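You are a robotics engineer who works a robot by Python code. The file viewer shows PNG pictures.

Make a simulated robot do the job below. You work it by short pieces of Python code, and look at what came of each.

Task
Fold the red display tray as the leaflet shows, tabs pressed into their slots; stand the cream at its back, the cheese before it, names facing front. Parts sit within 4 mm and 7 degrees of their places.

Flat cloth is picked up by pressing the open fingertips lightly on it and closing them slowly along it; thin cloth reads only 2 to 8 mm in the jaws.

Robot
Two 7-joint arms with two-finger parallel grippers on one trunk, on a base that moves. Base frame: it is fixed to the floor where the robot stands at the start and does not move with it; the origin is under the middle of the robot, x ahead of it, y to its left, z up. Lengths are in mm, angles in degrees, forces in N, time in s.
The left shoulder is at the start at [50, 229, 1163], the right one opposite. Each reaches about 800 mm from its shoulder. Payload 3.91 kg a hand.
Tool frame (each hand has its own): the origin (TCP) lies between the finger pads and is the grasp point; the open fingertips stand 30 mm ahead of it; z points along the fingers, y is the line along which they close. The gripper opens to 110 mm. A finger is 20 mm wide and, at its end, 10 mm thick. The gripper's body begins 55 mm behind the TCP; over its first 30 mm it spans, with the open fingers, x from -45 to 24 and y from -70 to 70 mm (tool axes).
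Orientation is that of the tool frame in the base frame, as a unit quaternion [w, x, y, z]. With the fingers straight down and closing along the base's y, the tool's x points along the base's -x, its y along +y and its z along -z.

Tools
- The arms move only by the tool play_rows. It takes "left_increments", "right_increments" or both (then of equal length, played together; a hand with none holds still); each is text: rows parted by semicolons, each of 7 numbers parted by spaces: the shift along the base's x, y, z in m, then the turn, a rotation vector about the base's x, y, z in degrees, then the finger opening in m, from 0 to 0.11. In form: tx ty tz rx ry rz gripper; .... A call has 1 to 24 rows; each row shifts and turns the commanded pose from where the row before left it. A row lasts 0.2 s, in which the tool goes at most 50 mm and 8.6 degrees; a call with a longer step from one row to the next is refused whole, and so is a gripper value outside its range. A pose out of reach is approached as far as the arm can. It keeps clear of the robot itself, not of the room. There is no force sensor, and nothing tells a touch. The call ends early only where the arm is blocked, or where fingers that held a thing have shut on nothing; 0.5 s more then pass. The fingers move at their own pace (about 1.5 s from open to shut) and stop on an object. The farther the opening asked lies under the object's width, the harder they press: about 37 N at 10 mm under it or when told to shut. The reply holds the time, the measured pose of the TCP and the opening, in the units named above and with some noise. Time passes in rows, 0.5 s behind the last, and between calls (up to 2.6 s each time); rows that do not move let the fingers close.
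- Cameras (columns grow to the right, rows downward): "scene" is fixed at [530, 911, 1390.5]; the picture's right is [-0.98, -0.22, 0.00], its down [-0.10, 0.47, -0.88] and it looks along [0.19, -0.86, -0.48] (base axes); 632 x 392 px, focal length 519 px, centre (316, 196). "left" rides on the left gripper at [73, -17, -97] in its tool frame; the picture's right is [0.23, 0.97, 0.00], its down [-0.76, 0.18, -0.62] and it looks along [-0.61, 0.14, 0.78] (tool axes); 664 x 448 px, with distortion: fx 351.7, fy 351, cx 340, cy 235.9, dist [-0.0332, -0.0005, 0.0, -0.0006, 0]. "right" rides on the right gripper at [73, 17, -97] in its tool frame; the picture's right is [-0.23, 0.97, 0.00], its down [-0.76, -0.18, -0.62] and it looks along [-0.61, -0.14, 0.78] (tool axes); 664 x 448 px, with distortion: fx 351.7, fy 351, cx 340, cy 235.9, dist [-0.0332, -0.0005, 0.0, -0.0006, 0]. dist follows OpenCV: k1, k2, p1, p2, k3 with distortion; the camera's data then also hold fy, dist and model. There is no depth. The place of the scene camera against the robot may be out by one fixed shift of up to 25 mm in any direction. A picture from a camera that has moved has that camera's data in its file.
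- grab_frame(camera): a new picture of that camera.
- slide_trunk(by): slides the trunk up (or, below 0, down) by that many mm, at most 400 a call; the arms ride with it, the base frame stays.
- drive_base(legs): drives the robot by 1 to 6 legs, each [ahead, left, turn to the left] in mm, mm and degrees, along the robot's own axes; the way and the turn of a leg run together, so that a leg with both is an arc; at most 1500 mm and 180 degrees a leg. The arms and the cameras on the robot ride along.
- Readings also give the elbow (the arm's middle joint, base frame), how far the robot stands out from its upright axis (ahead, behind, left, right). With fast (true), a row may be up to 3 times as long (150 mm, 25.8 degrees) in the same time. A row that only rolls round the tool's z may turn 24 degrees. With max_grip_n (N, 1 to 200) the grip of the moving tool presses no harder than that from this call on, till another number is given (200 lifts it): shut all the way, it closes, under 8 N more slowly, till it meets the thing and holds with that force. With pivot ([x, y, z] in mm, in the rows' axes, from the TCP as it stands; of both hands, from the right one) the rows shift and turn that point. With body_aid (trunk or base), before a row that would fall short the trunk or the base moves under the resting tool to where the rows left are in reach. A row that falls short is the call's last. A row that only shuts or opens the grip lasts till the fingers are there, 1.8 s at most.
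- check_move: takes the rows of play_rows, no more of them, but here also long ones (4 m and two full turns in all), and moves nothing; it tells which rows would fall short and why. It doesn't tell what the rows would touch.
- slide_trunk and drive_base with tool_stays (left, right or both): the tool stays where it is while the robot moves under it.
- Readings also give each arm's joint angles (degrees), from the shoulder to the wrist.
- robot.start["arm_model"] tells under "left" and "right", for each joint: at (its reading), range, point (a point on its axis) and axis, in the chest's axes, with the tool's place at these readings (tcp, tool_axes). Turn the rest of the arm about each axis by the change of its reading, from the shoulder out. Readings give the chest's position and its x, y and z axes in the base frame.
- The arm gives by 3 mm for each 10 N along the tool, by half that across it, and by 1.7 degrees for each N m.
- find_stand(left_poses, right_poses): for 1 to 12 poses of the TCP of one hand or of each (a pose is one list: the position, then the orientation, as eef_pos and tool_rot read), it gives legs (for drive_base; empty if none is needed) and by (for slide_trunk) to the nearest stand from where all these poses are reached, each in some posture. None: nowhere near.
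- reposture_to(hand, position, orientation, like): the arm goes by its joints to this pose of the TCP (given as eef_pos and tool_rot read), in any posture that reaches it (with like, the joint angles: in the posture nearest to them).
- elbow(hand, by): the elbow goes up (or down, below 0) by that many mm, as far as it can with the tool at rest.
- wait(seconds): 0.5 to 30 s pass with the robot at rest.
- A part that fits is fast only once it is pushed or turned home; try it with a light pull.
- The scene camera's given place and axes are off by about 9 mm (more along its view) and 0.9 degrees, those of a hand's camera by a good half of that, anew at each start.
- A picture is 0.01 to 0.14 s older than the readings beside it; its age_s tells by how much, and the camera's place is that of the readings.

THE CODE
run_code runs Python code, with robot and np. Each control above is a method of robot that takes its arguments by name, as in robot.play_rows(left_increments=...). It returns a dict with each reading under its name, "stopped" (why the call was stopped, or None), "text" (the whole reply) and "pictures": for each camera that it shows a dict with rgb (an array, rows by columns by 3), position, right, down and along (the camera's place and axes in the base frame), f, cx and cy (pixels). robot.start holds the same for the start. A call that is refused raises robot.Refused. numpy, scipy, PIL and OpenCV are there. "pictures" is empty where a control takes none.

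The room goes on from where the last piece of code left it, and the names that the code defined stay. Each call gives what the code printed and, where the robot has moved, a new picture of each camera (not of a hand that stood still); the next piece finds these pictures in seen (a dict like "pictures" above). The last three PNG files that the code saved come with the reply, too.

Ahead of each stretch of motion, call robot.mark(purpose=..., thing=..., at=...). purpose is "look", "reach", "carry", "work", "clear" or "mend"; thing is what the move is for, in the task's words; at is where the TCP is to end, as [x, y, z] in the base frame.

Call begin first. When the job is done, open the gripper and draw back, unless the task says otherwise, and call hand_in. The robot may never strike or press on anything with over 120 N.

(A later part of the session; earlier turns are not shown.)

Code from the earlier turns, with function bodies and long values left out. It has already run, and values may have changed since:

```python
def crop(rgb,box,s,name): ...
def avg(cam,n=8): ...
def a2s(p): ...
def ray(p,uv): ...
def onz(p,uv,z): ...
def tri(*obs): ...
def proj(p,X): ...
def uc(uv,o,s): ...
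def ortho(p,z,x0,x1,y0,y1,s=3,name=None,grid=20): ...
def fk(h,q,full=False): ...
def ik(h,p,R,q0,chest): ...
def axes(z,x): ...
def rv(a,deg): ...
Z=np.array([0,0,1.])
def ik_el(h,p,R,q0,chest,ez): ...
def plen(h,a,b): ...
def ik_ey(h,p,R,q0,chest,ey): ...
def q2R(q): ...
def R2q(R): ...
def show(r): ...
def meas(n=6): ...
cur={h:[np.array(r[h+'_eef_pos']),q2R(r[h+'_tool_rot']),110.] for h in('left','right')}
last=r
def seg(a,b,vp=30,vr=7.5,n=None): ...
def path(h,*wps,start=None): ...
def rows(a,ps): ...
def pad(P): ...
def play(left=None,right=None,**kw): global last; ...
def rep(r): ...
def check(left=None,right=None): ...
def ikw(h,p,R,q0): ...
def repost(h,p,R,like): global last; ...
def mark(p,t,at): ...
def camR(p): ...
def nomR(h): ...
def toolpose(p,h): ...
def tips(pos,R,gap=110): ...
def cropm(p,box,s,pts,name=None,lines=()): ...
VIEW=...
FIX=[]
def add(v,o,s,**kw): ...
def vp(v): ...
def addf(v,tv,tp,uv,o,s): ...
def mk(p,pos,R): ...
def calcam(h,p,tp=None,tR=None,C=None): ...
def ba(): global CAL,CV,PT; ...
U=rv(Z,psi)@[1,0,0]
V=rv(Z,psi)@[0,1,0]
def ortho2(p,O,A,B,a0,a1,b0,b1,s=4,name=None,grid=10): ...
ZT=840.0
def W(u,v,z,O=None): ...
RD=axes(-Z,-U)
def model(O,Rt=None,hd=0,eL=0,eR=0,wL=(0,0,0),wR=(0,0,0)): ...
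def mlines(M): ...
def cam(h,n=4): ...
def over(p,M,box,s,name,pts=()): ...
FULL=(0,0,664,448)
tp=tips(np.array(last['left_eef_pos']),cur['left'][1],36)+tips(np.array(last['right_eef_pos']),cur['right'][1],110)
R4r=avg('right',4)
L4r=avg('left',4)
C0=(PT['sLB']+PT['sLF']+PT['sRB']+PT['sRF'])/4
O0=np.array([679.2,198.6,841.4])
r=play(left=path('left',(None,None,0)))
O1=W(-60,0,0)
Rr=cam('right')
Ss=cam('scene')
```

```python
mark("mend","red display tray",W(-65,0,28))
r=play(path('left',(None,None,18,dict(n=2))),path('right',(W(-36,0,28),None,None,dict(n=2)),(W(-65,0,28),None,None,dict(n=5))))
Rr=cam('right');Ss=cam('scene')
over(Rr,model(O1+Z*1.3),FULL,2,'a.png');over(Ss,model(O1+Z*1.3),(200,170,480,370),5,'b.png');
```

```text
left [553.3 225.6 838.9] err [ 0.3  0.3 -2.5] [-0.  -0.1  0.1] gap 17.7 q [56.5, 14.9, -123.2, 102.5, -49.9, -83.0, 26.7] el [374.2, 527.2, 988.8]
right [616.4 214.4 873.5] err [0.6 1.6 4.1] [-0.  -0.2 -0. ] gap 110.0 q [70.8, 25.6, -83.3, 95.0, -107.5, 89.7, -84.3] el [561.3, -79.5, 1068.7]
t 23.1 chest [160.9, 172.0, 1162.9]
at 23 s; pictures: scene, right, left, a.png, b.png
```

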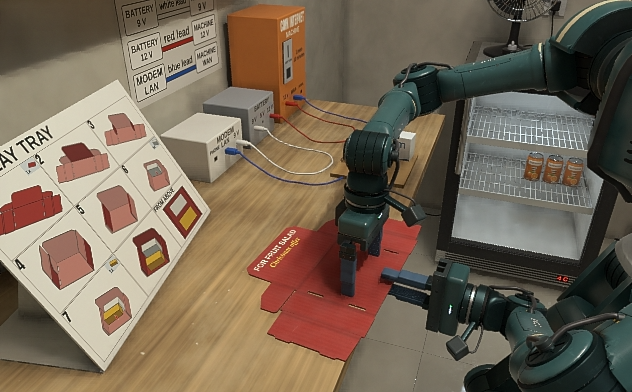

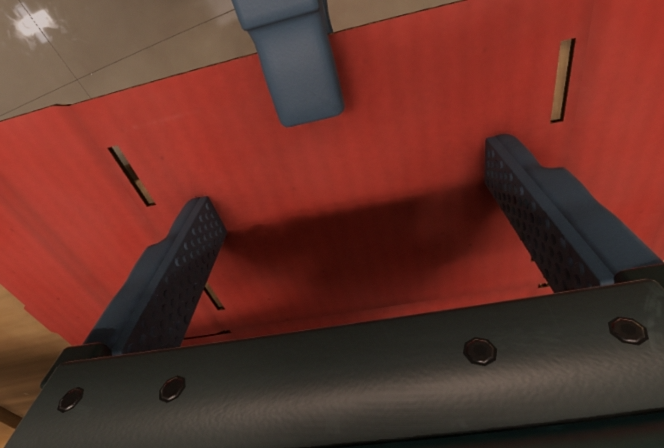

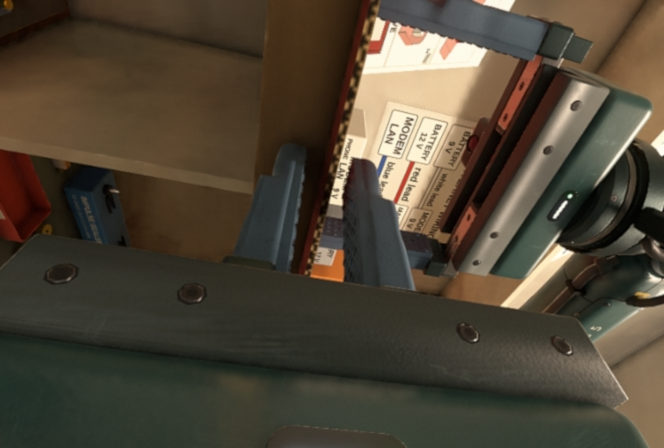

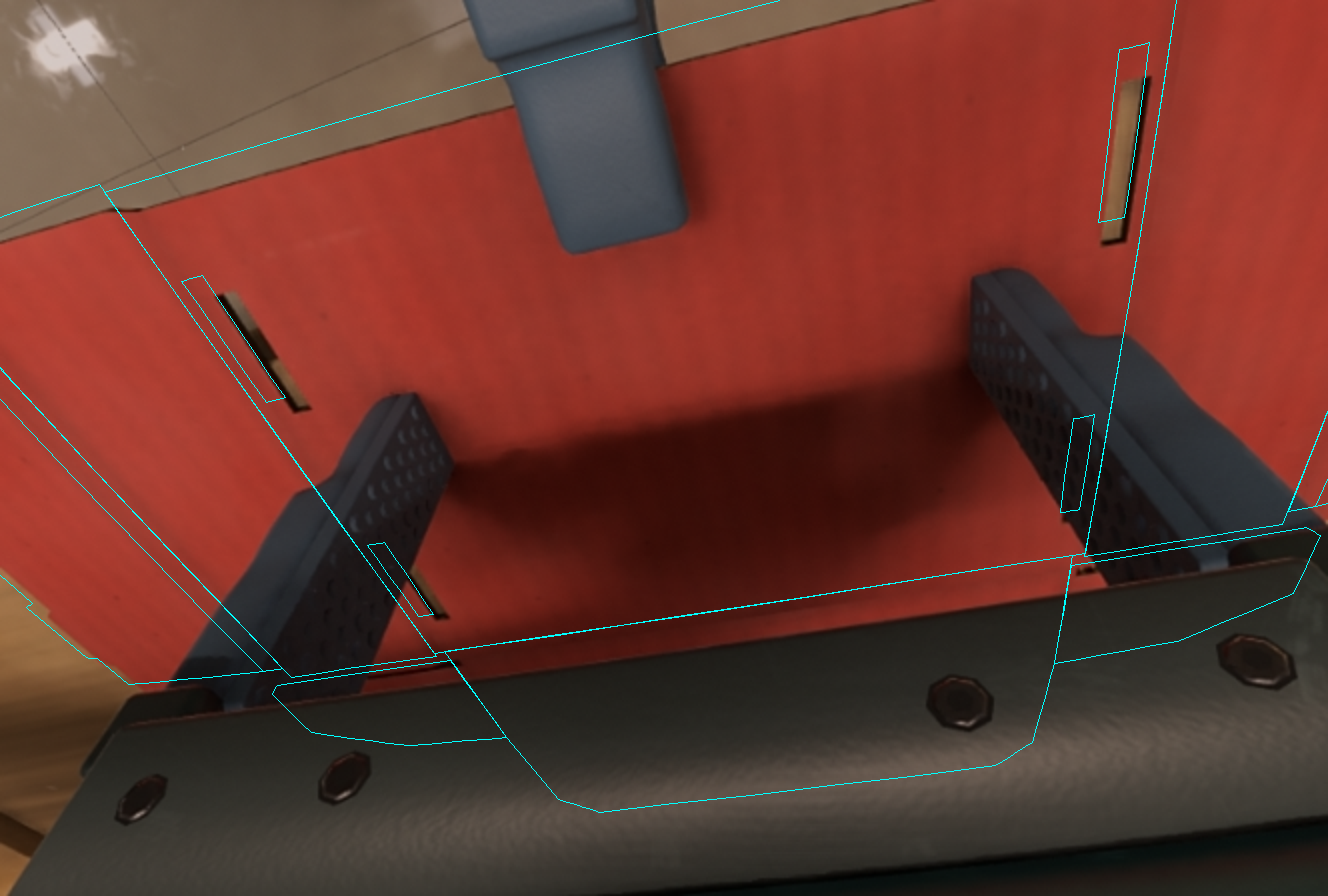

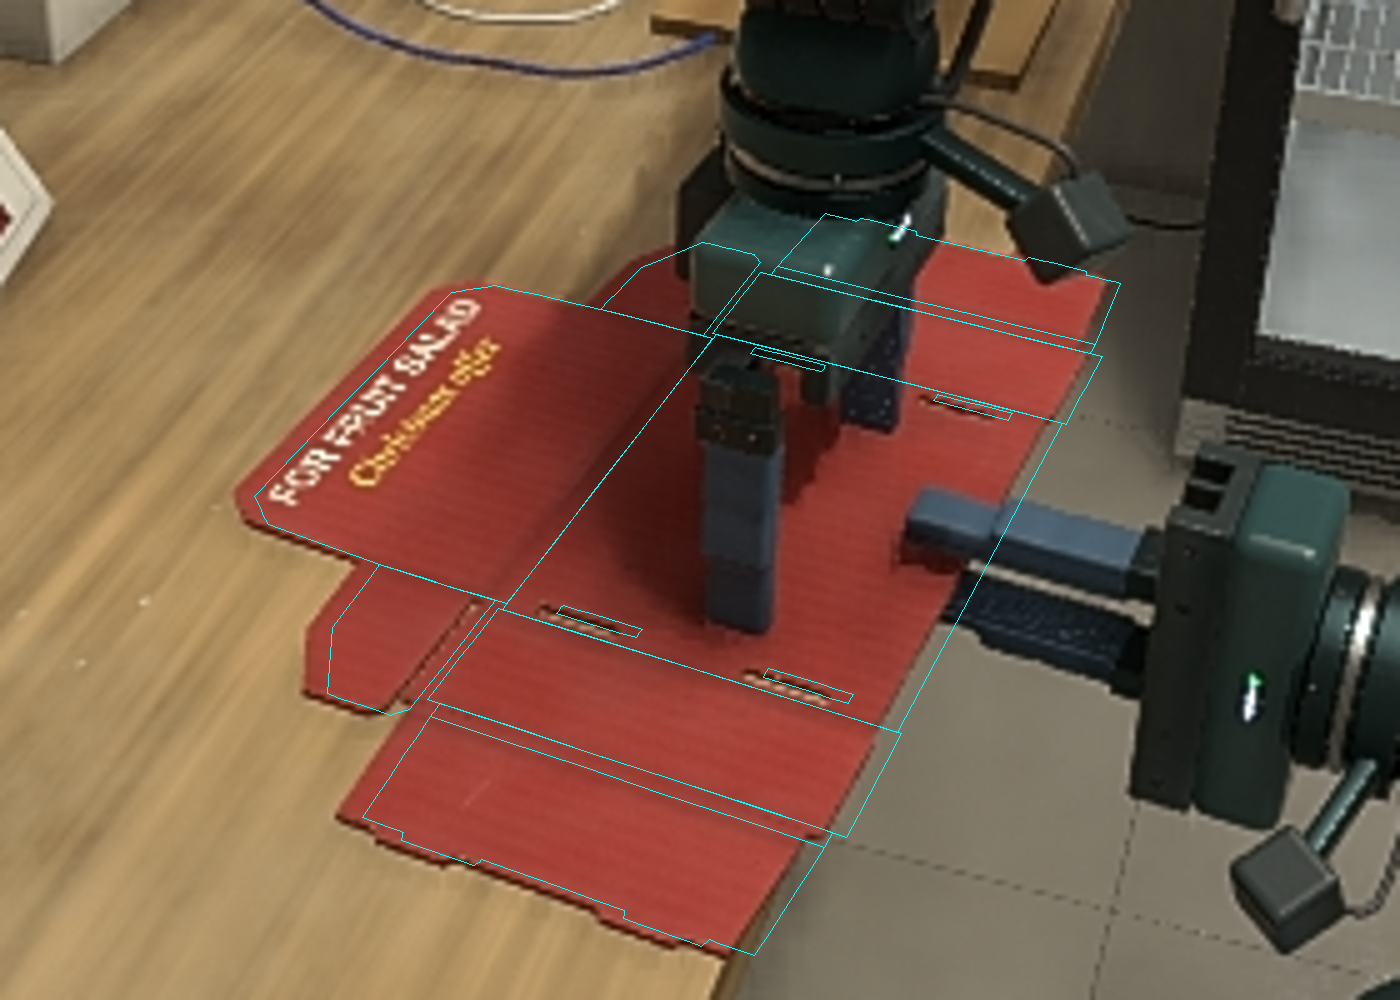

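```python
Ll=cam('left');print(toolpose(avg('left',1),'left')[0],toolpose(avg('right',1),'right')[0])
cropm(Ll,(230,120,430,300),6,[],'a.png')
a=onz(Rr,uc((265,353),(0,0),2),842.7);b=onz(Rr,uc((1125,162),(0,0),2),842.7)
print(a,b,np.linalg.norm(a-b),np.degrees(np.arctan2(-(b-a)[0],(b-a)[1])),((a+b)/2-O0)@U+35,((a+b)/2-O0)@V)
e1=onz(Rr,uc((200,194),(0,0),2),842.7);e2=onz(Rr,uc((900,9),(0,0),2),842.7);print(np.degrees(np.arctan2(-(e2-e1)[0],(e2-e1)[1])),(e1-O0)@U)
```

```text
[552.3 227.5 841.1] [616.3 215.  871.6]
[573.3 141.8 842.7] [609.2 299.9 842.7] 162.15205570688036 -12.788275901129083 -55.67869157397777 2.485351157100801
-12.886822242539976 -121.41730710579822
at 23 s; pictures: a.png
```

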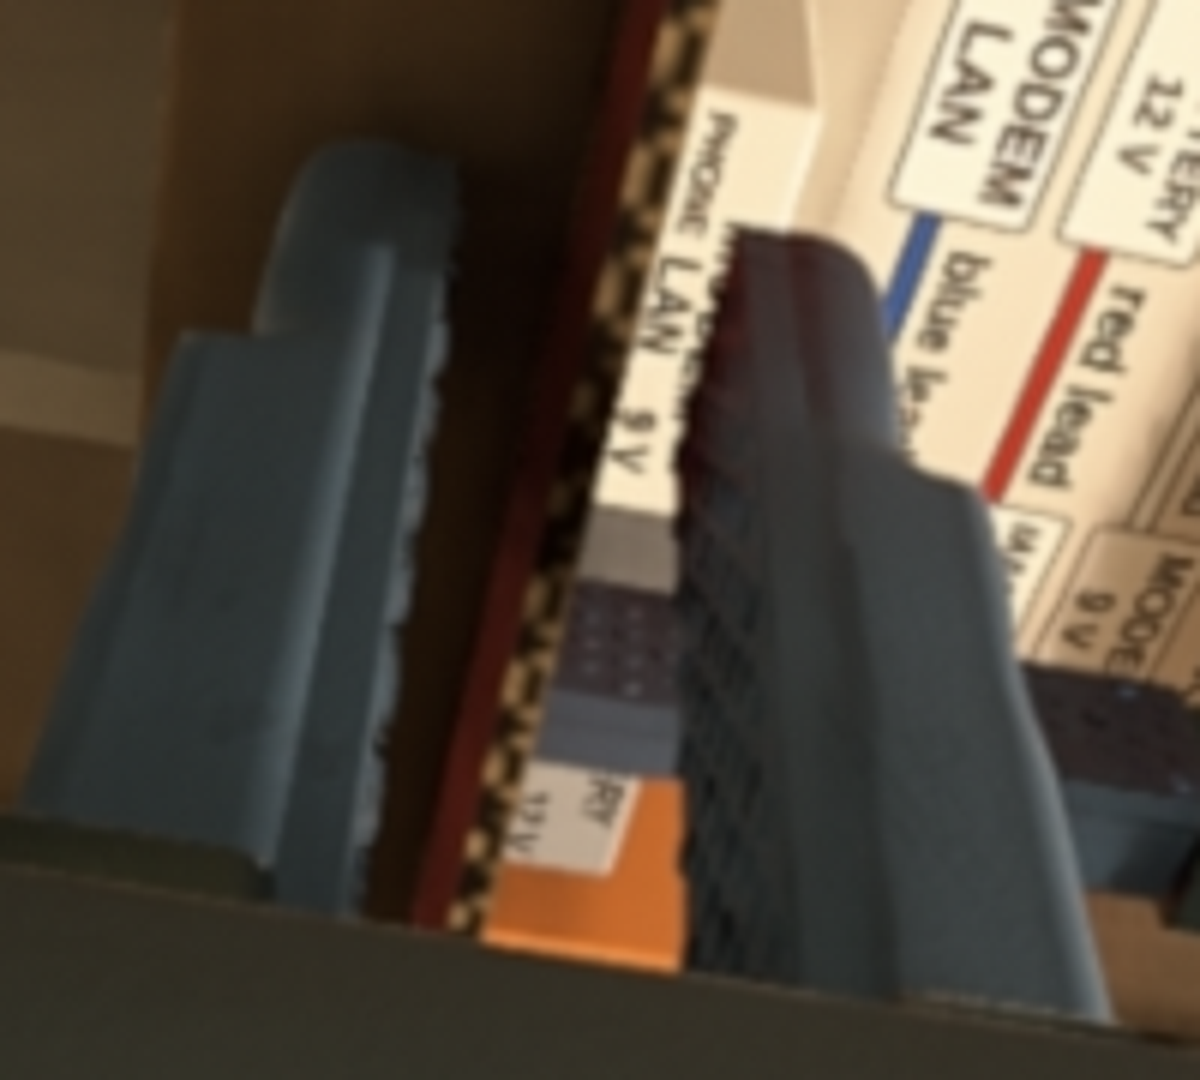

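```python
O1=W(-55.5,2.5,0);LIFT=62;O2=O1+Z*LIFT
def tcp(tip,R): return np.array(tip)-R[:,2]*30
R45=rv(U,45)@RD;print(R45[:,2]@V)
HL=cur['left'][0]+Z*.7
pr=path('right',(W(-5,-5,75,O1),RD,0,dict(n=2)),(tcp(W(141,-128,25,O2),R45)+Z*25-U*30,rv(U,33)@RD,0,dict(n=6)),(tcp(W(143,-120,10,O2),R45),R45,0,dict(n=2)))
pl=path('left',(HL,None,0,dict(n=2)),(HL+Z*LIFT,None,0,dict(n=7)))
def boxpts(x0,x1,y0,y1,z0,z1,st=3):
    g=[np.linspace(a,b,max(2,int(abs(b-a)/st)+1)) for a,b in((x0,x1),(y0,y1),(z0,z1))]
    P=np.stack(np.meshgrid(*g,indexing='ij'),-1);m=np.ones(P.shape[:3],bool);m[1:-1,1:-1,1:-1]=False;return P[m]
def gpts(pose,h='right'):
    p,R,g=pose;g=g/2;s=1 if h=='right' else -1
    f=np.vstack([boxpts(-10,10,g,g+10,2,30,2),boxpts(-10,10,g,g+14,-45,2,2),boxpts(-13,13,g,g+16,-58,-42)])
    D={'f+':f,'f-':f*[1,-1,1],'body':boxpts(-45,28,-72,72,-115,-55,5),'cam':boxpts(50,112,s*17-25,s*17+25,-140,-82,5)}
    return {k:v@R.T+p for k,v in D.items()}
def pdist(P,poly):
    n=np.cross(poly[1]-poly[0],poly[-1]-poly[0]);n/=np.linalg.norm(n)
    a=poly[1]-poly[0];a=a/np.linalg.norm(a);b=np.cross(n,a);B=np.stack([a,b],1)
    q=(P-poly[0])@B;w=(poly-poly[0])@B;h=(P-poly[0])@n
    d=np.full(len(P),1e9);ins=np.zeros(len(P),bool)
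    for s,e in zip(w,np.roll(w,-1,0)):
        t=np.clip((q-s)@(e-s)/((e-s)@(e-s)),0,1);d=np.minimum(d,np.linalg.norm(q-s-t[:,None]*(e-s),axis=1))
        ins^=((s[1]>q[:,1])!=(e[1]>q[:,1]))&(q[:,0]<(e[0]-s[0])*(q[:,1]-s[1])/(e[1]-s[1]+1e-12)+s[0])
    d[ins]=0;return np.sqrt(d*d+h*h).min()-1.5
def clear(pose,M,lim=8,h='right'):
    G=gpts(pose,h);o={}
    for k,P in G.items():
        for m,poly in M.items():
            if m[:2]=='sl': continue
            d=pdist(P,poly)
            if d<lim:o[k+'/'+m]=round(float(d),1)
        if P[:,2].min()-ZT<lim:o[k+'/table']=round(float(P[:,2].min()-ZT),1)
    return o
P_,n_=pad({'l':pl,'r':pr})
for a,b in zip(P_['l'],P_['r']): print(clear(b,model(O1+(a[0]-HL))))
check(pl,pr)
```

```text
0.7071067811865477
{}
{}
{}
{}
{}
{}
{}
{}
{}
{}
every row is in reach
at 23 s; pictures: scene
```

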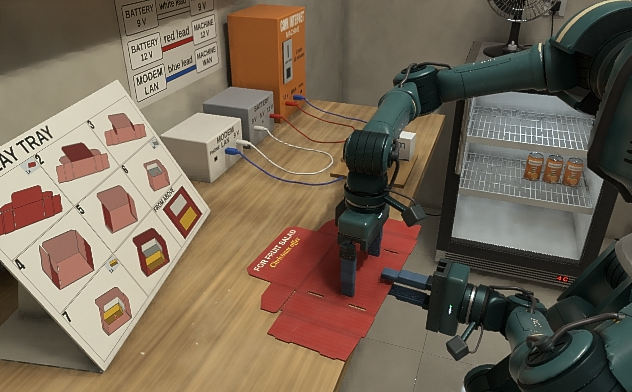

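```python
mark("reach","red display tray",HL)
r=play(left=path('left',(HL,None,0,dict(n=1)),(None,None,0,dict(n=2))))
mark("reach","back wall of the red display tray",pr[-1][0])
r=play(pl,pr)
Rr=cam('right');Ss=cam('scene')
SB=(200,120,480,370)
over(Rr,model(O2+Z*1.3),FULL,2,'a.png');over(Ss,model(O2+Z*1.3),SB,5,'b.png');
```

```text
left [554.5 226.6 842.7] err [1.5 1.3 0.6] [-0.1  0.1  0.2] gap 1.8 q [56.7, 15.0, -122.9, 102.9, -49.4, -82.8, 26.5] el [373.0, 530.7, 985.6]
right [616.4 214.4 873.5] err [0.6 1.6 4.1] [-0.  -0.2 -0. ] gap 110.0 q [70.8, 25.6, -83.3, 95.0, -107.5, 89.7, -84.3] el [561.3, -79.5, 1068.7]
t 24.0 chest [160.9, 172.0, 1162.9]
left [554.2 225.4 902.9] err [ 1.2  0.1 -1.2] [ 0.1 -0.   0.1] gap 1.8 q [62.3, 17.6, -119.3, 114.2, -44.0, -84.3, 19.0] el [387.6, 544.1, 1016.1]
right [736.3  45.4 934.6] err [ 2.   1.3 -0. ] [ 0.1 -0.2 -0. ] gap 0.0 q [54.6, 62.9, -59.5, 92.2, -73.5, 54.7, -138.3] el [464.3, -264.9, 1081.1]
t 26.6 chest [161.6, 170.2, 1162.5]
at 27 s; pictures: scene, right, left, a.png, b.png
```

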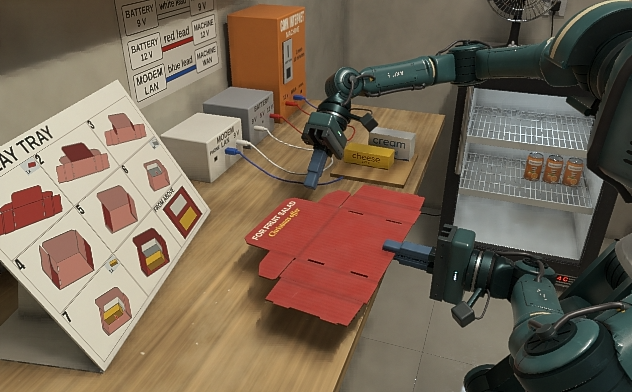

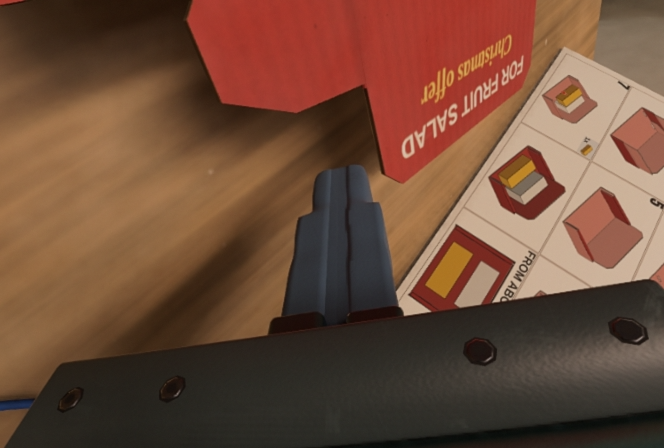

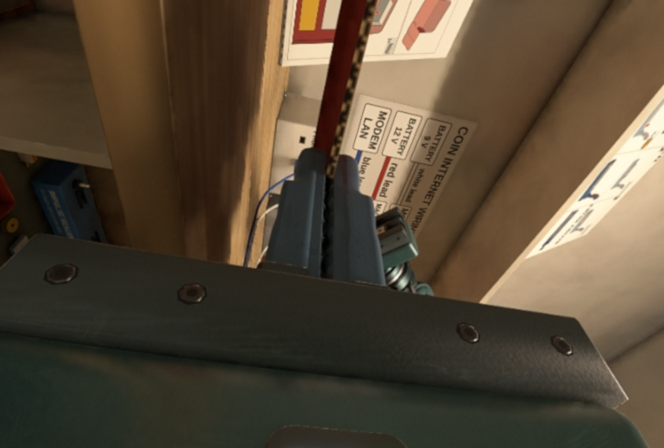

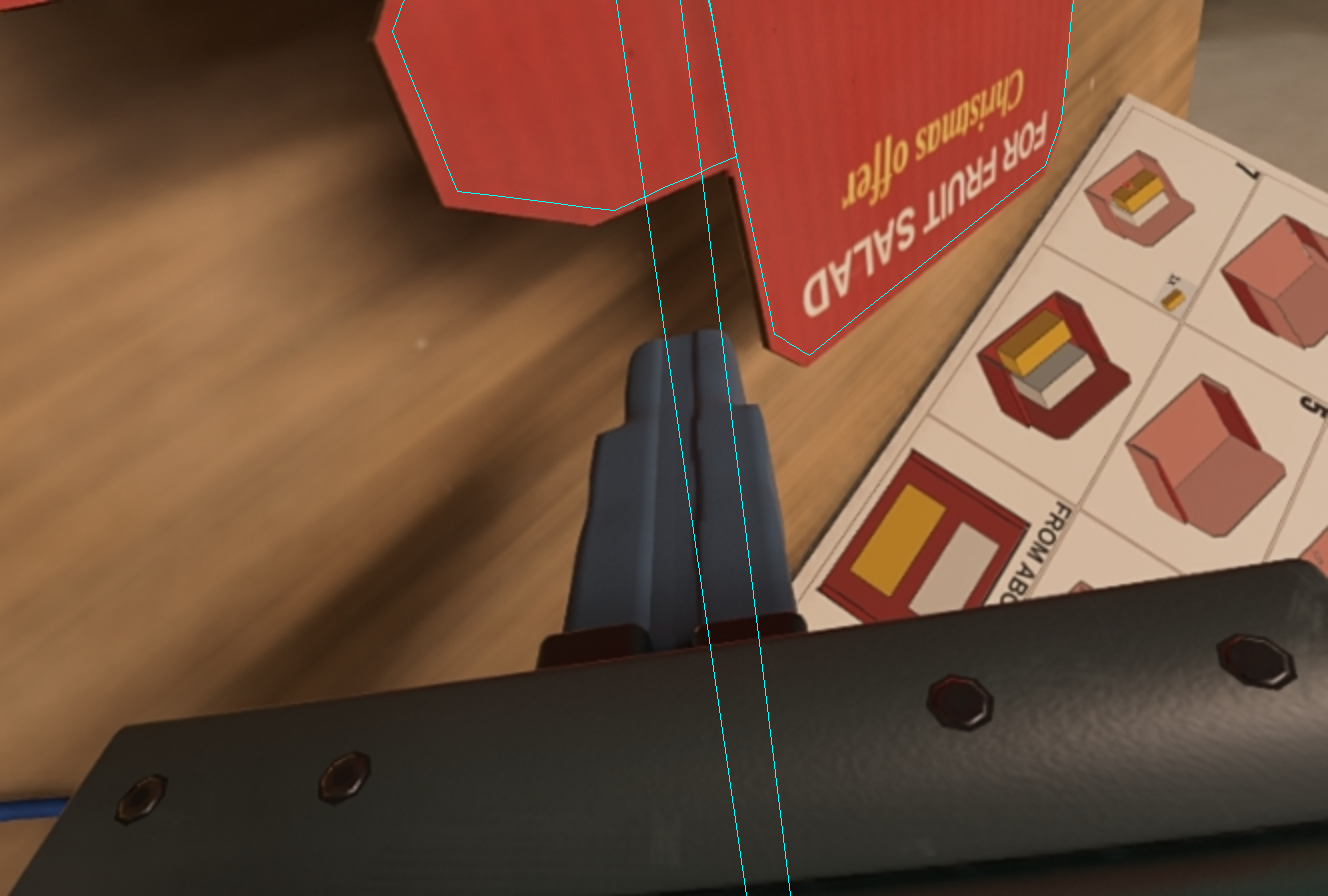

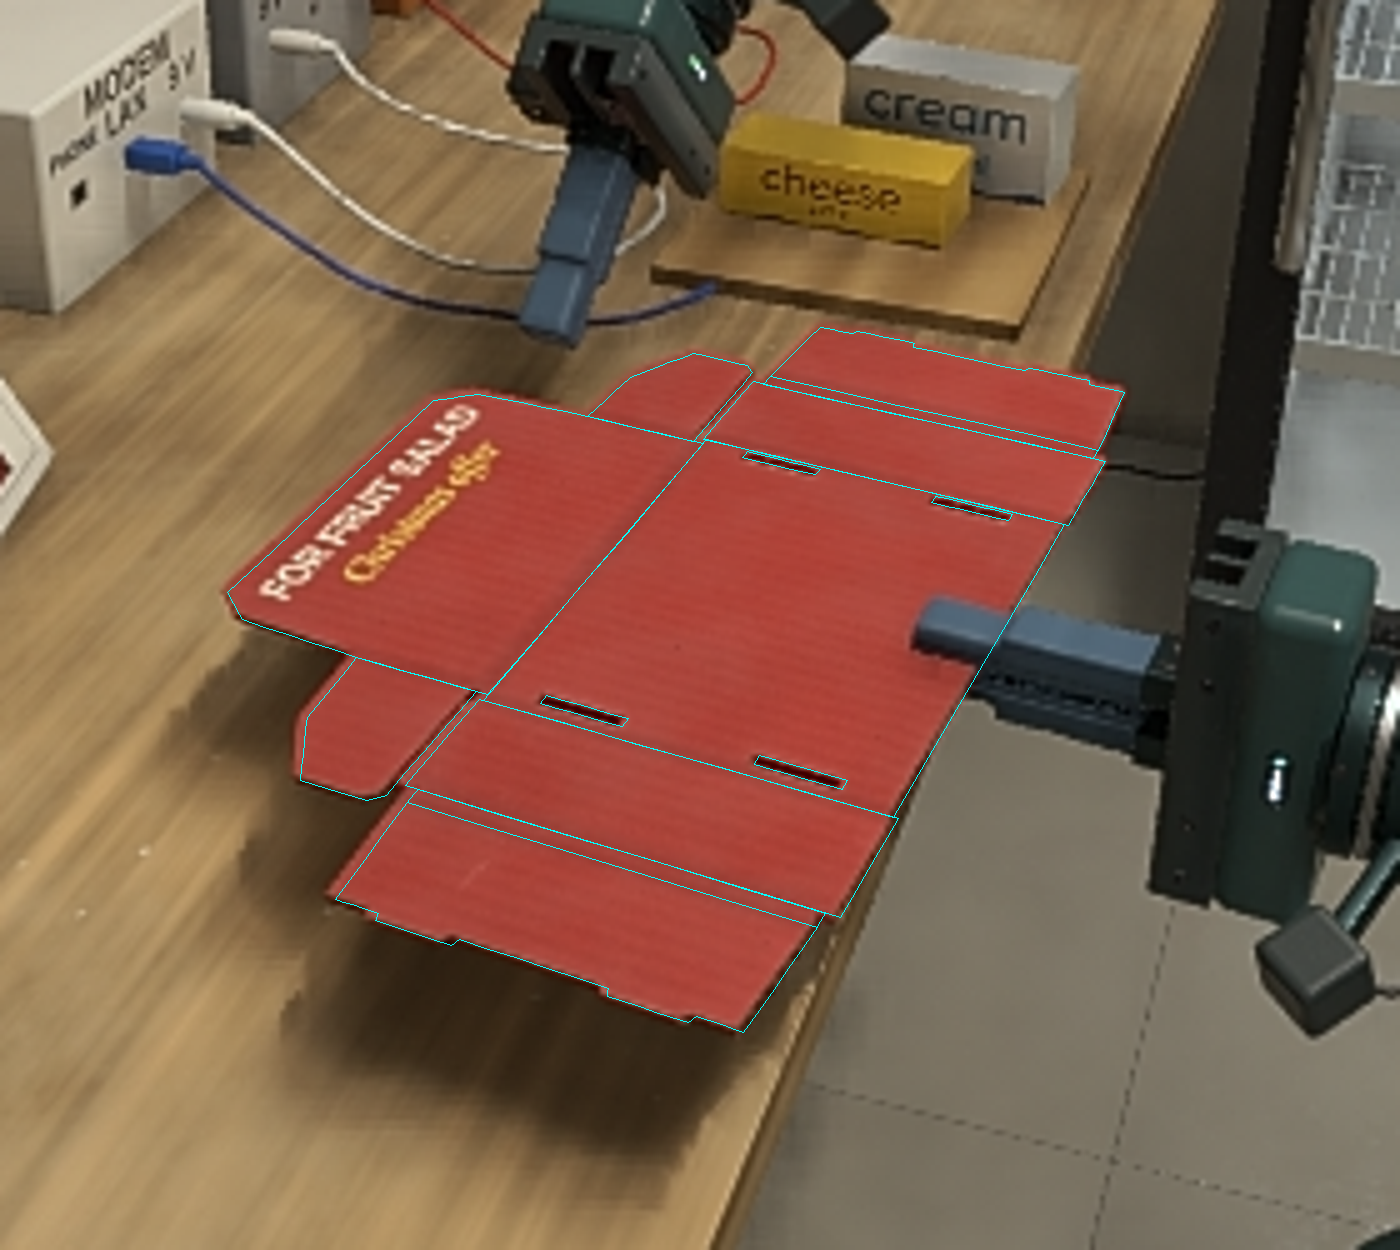

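```python
R5=cam('right',8)
O1=O1+U*1.5-V*.7;O2=O1+Z*LIFT
def hdpose(th,O,R=R45,Tv=-66,rho=75,gapc=0):
    t=np.radians(th);e=U*np.cos(t)+Z*np.sin(t);n=-U*np.sin(t)+Z*np.cos(t);c=W(66,0,0,O)
    p=tcp(c+V*Tv,R);G=gpts([p,R,0]);P=np.vstack([G['f+'],G['f-']])-c;P=P[P@V>-83]
    return [p+e*(rho-(P@e).mean())-n*((P@n).max()+1.5+gapc),R,0]
arc=[hdpose(t,O2) for t in range(0,61,10)]
pr=path('right',hdpose(0,O2,gapc=6)+[dict(n=3)])+arc[1:]
for b,t in zip(pr,[0,0,0,10,20,30,40,50,60]): print(t,clear(b,model(O2,hd=t),14))
mark("work","back wall of the red display tray",hdpose(108,O2)[0])
r=play(right=pr)
Rr=cam('right');Ss=cam('scene')
def over(p,M,box,s,name,pts=()):
    ls=[]
    for l in (mlines(M) if M else ()):
        d=l-p['position'];ok=(d@p['along'])/np.linalg.norm(d,axis=1)>.5
        ls+=[l[i:i+2] for i in range(len(l)-1) if ok[i] and ok[i+1]]
    return cropm(p,box,s,pts,name,ls)
over(Rr,model(O2,hd=60),FULL,2,'a.png');over(Ss,model(O2,hd=60),SB,5,'b.png');
```

```text
0 {'f+/hd': 9.1}
0 {'f+/hd': 6.3}
0 {'f+/hd': 2.3, 'f-/table': 13.4, 'body/eR': 11.0}
10 {'f+/hd': -1.4, 'f-/hd': 12.0}
20 {'f+/hd': -1.4, 'f-/hd': 11.9}
30 {'f+/hd': -1.3, 'f-/hd': 11.4}
40 {'f+/hd': -1.0, 'f-/hd': 10.8}
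50 {'f+/hd': -0.7, 'f-/hd': 9.7}
60 {'f+/hd': 0.0, 'f-/hd': 8.0}
left [555.1 226.5 904.9] err [2.1 1.2 0.8] [-1.2 -1.3  0.8] gap 2.0 q [61.6, 17.4, -119.2, 113.6, -45.4, -85.2, 20.0] el [385.3, 545.0, 1011.3]
right [727.8 101.3 967.5] err [0.3 1.1 0.5] [ 0.  -0.3 -0.2] gap 0.0 q [61.2, 58.5, -62.4, 96.9, -80.2, 55.1, -125.3] el [486.3, -245.7, 1082.8]
t 28.8 chest [161.6, 170.2, 1162.4]
at 29 s; pictures: scene, right, a.png, b.png
```

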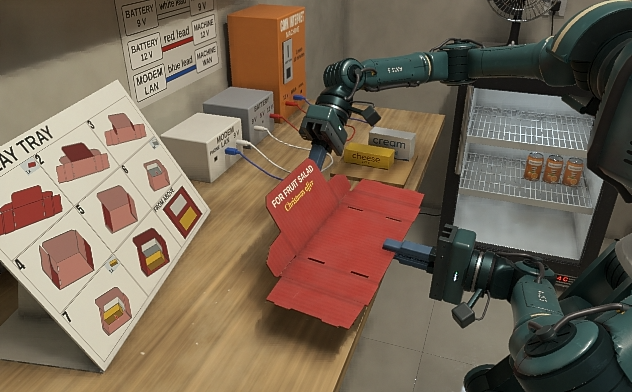

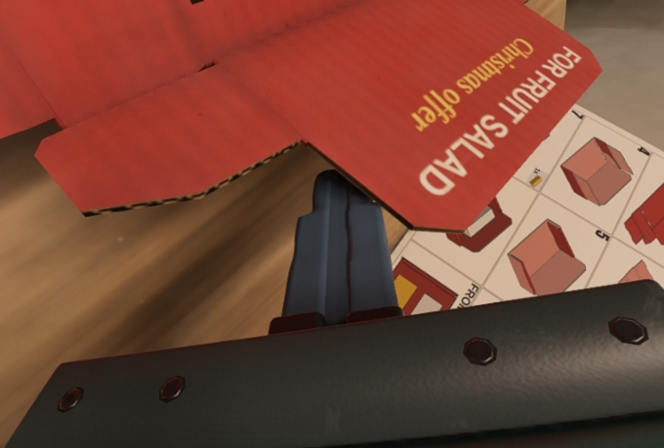

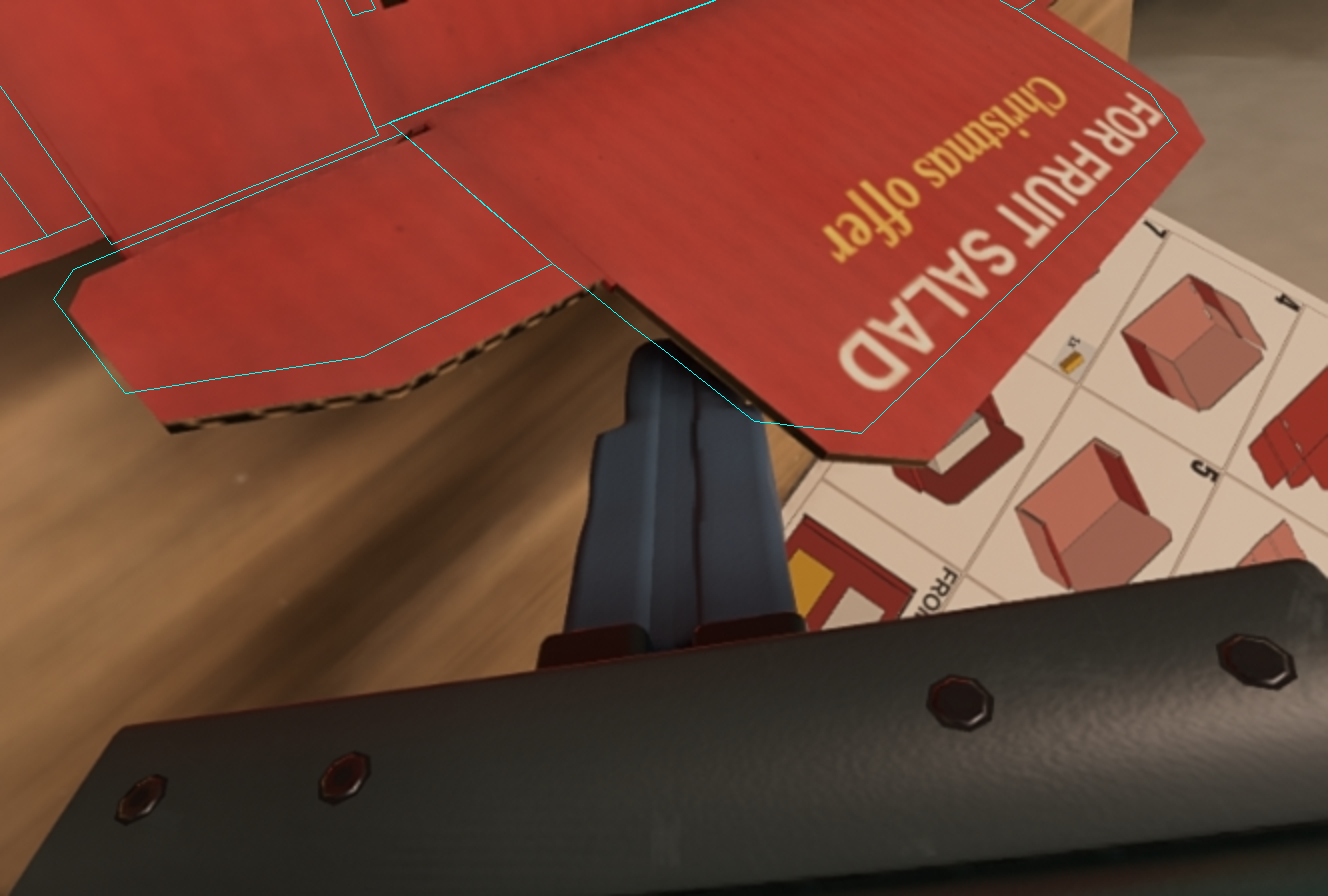

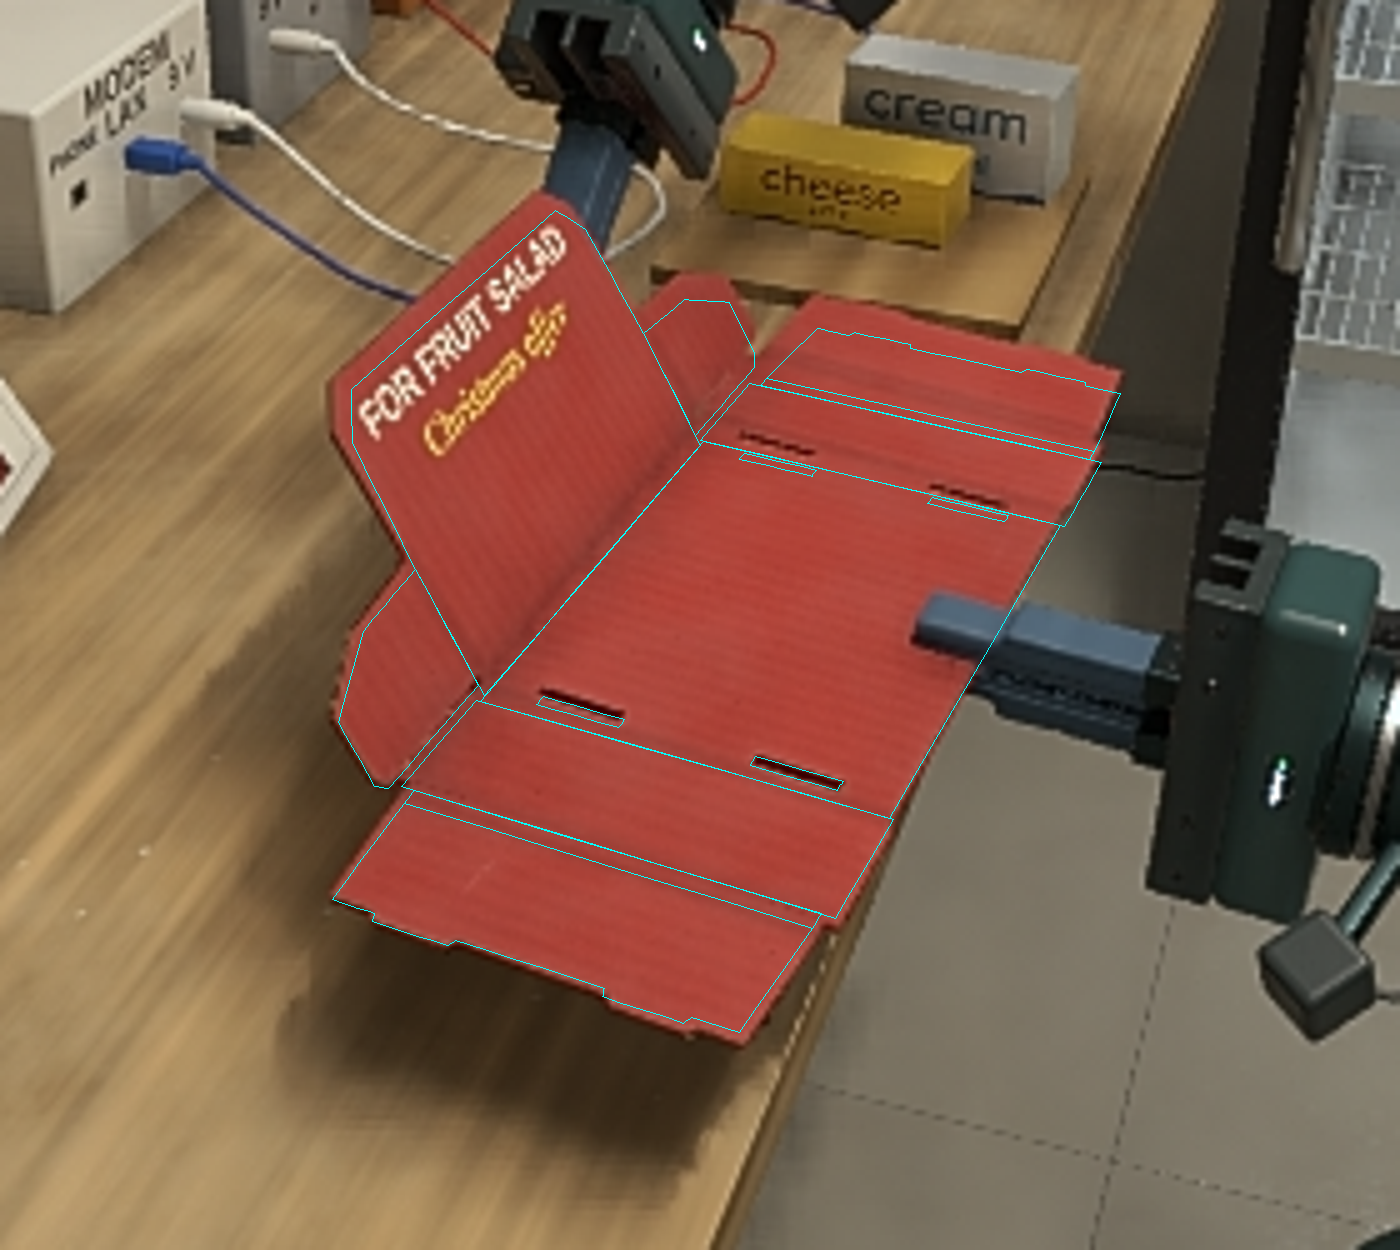

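```python
pr=[hdpose(t,O2) for t in (70,80,90,100,110)]
for b,t in zip(pr,(70,80,90,100,110)): print(t,clear(b,model(O2,hd=t),14))
r=play(right=pr)
def look(M,box=SB,h='right'):
    global Rr,Ss
    Rr=cam(h);Ss=cam('scene');over(Rr,M,FULL,2,'a.png');over(Ss,M,box,5,'b.png')
look(model(O2,hd=108))
```

```text
70 {'f+/hd': 0.6, 'f-/hd': 5.9}
80 {'f+/hd': 0.5, 'f-/hd': 3.2}
90 {'f+/hd': -0.0, 'f-/hd': -0.0}
100 {'f+/hd': 1.2, 'f-/hd': -0.0}
110 {'f+/hd': 2.4, 'f-/hd': -0.0}
left [551.  225.5 903.1] err [-2.   0.2 -1. ] [ 0.  -0.3 -0.5] gap 1.8 q [62.3, 17.8, -119.7, 114.3, -44.6, -84.0, 19.3] el [386.4, 546.9, 1012.9]
right [663.1 115.3 990. ] err [0.1 0.6 0.5] [ 0.2 -0.3 -0.2] gap 0.0 q [61.0, 64.3, -62.5, 113.5, -86.1, 52.7, -111.4] el [469.0, -262.6, 1095.0]
t 30.3 chest [161.7, 170.2, 1162.4]
at 30 s; pictures: scene, right, a.png, b.png
```

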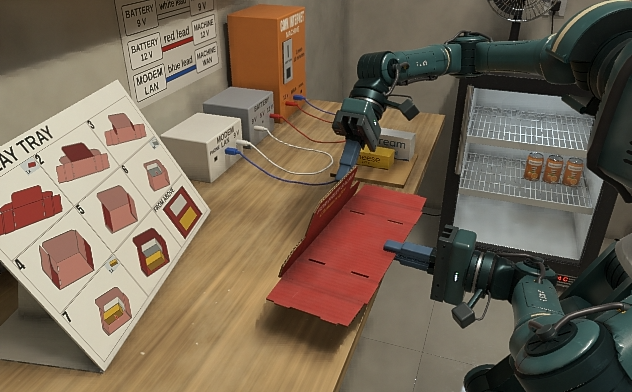

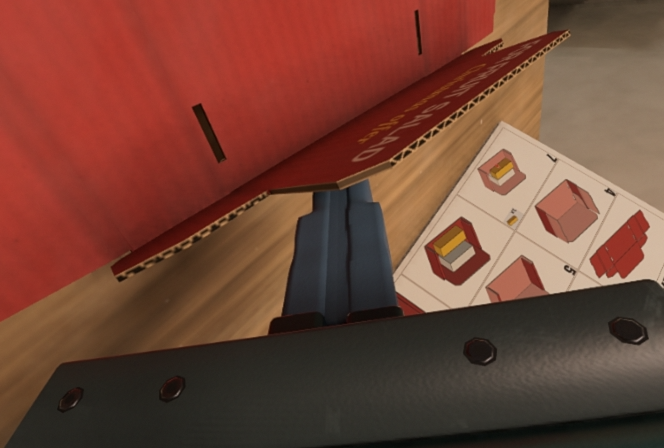

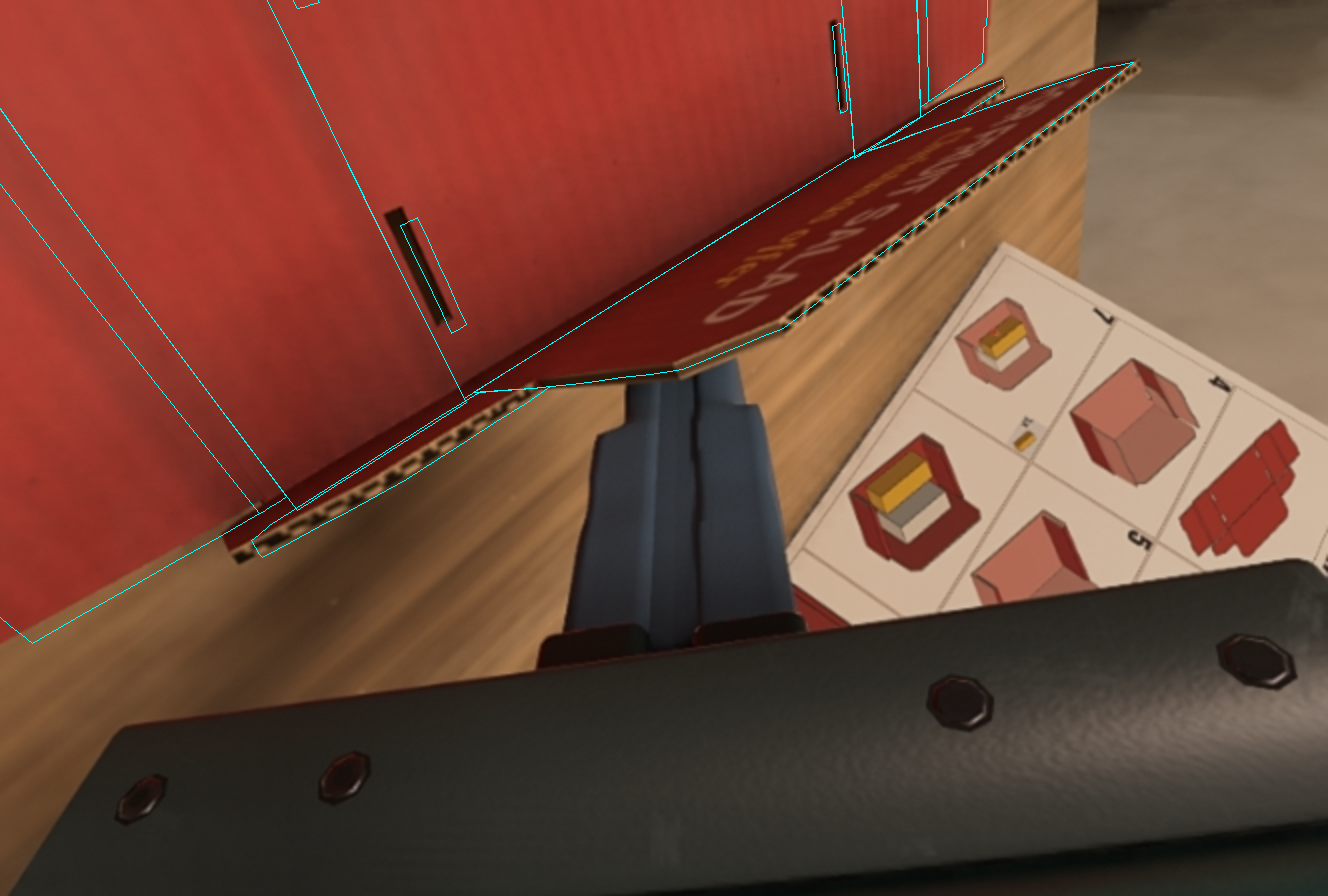

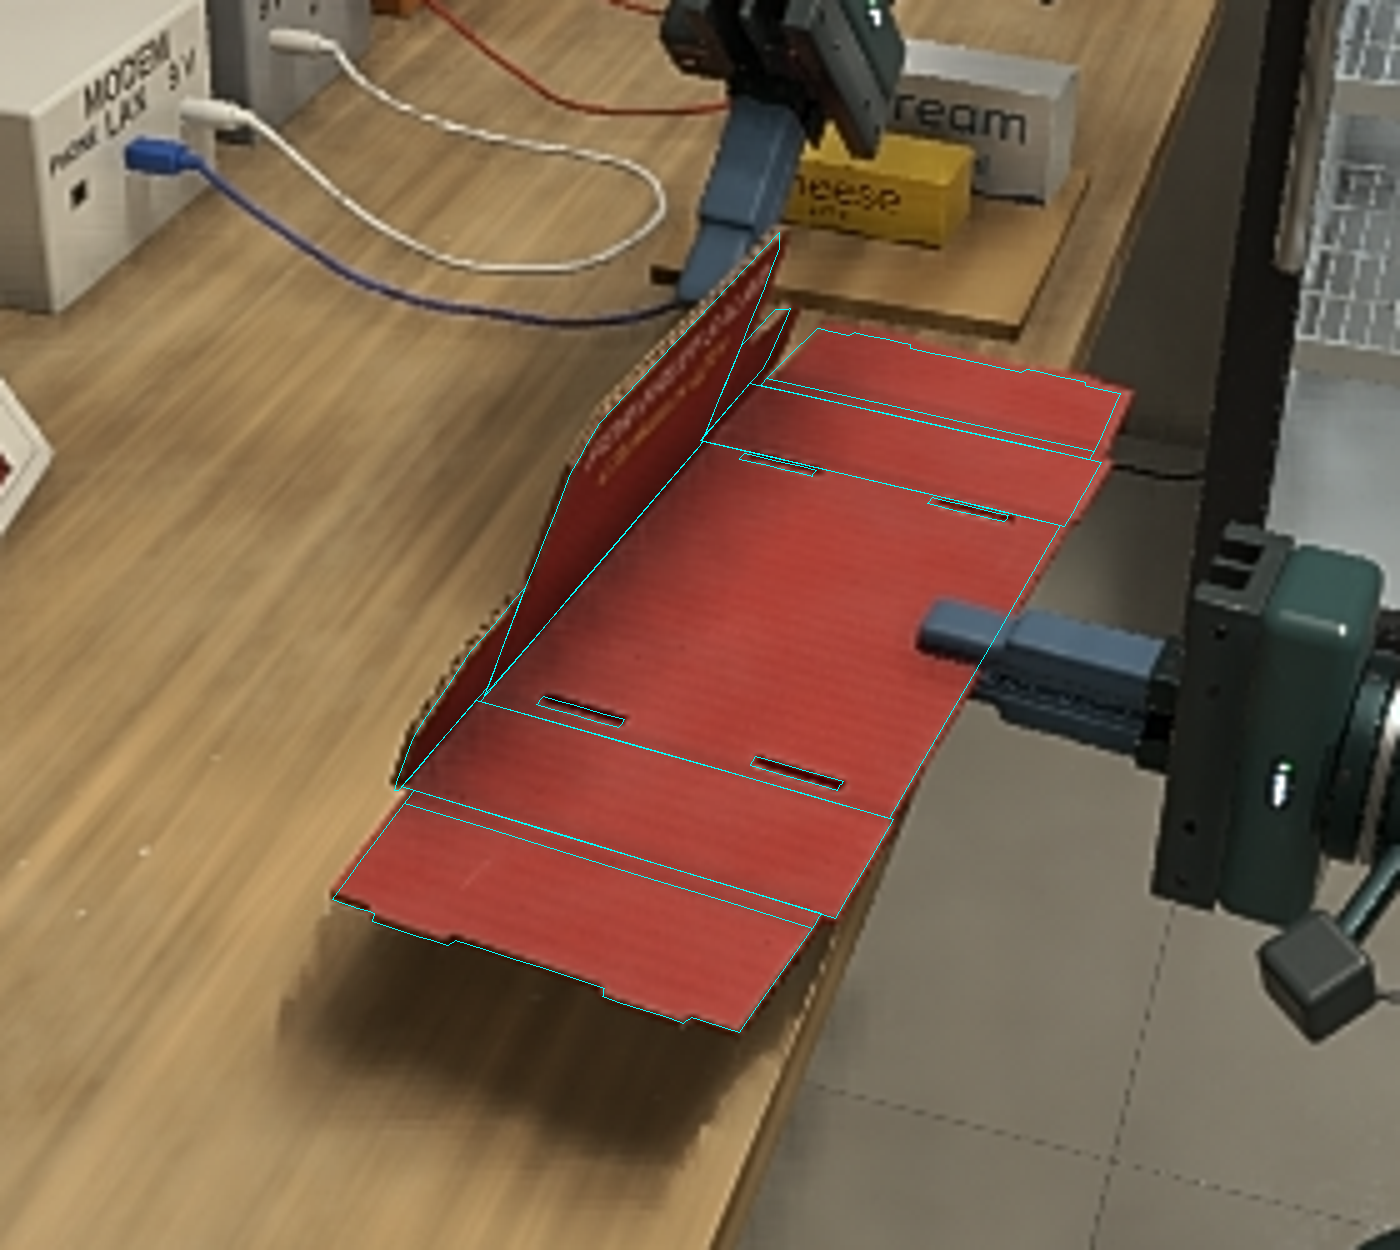

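```python
mark("clear","back wall of the red display tray",hdpose(72,O2)[0])
r=play(right=[hdpose(t,O2) for t in (97,84,72)])
look(model(O2,hd=85))
```

```text
left [554.3 225.7 904.4] err [1.3 0.4 0.3] [ 0.2 -0.1  0.1] gap 1.8 q [62.3, 17.7, -119.4, 114.2, -44.1, -84.3, 19.1] el [386.4, 546.9, 1012.9]
right [711.3 104.4 978. ] err [-0.7  0.7 -0.7] [ 0.1 -0.   0.1] gap 0.0 q [61.0, 60.0, -61.5, 101.4, -81.3, 55.4, -121.6] el [482.4, -249.5, 1087.1]
t 31.2 chest [161.7, 170.2, 1162.4]
at 31 s; pictures: scene, right, a.png, b.png
```

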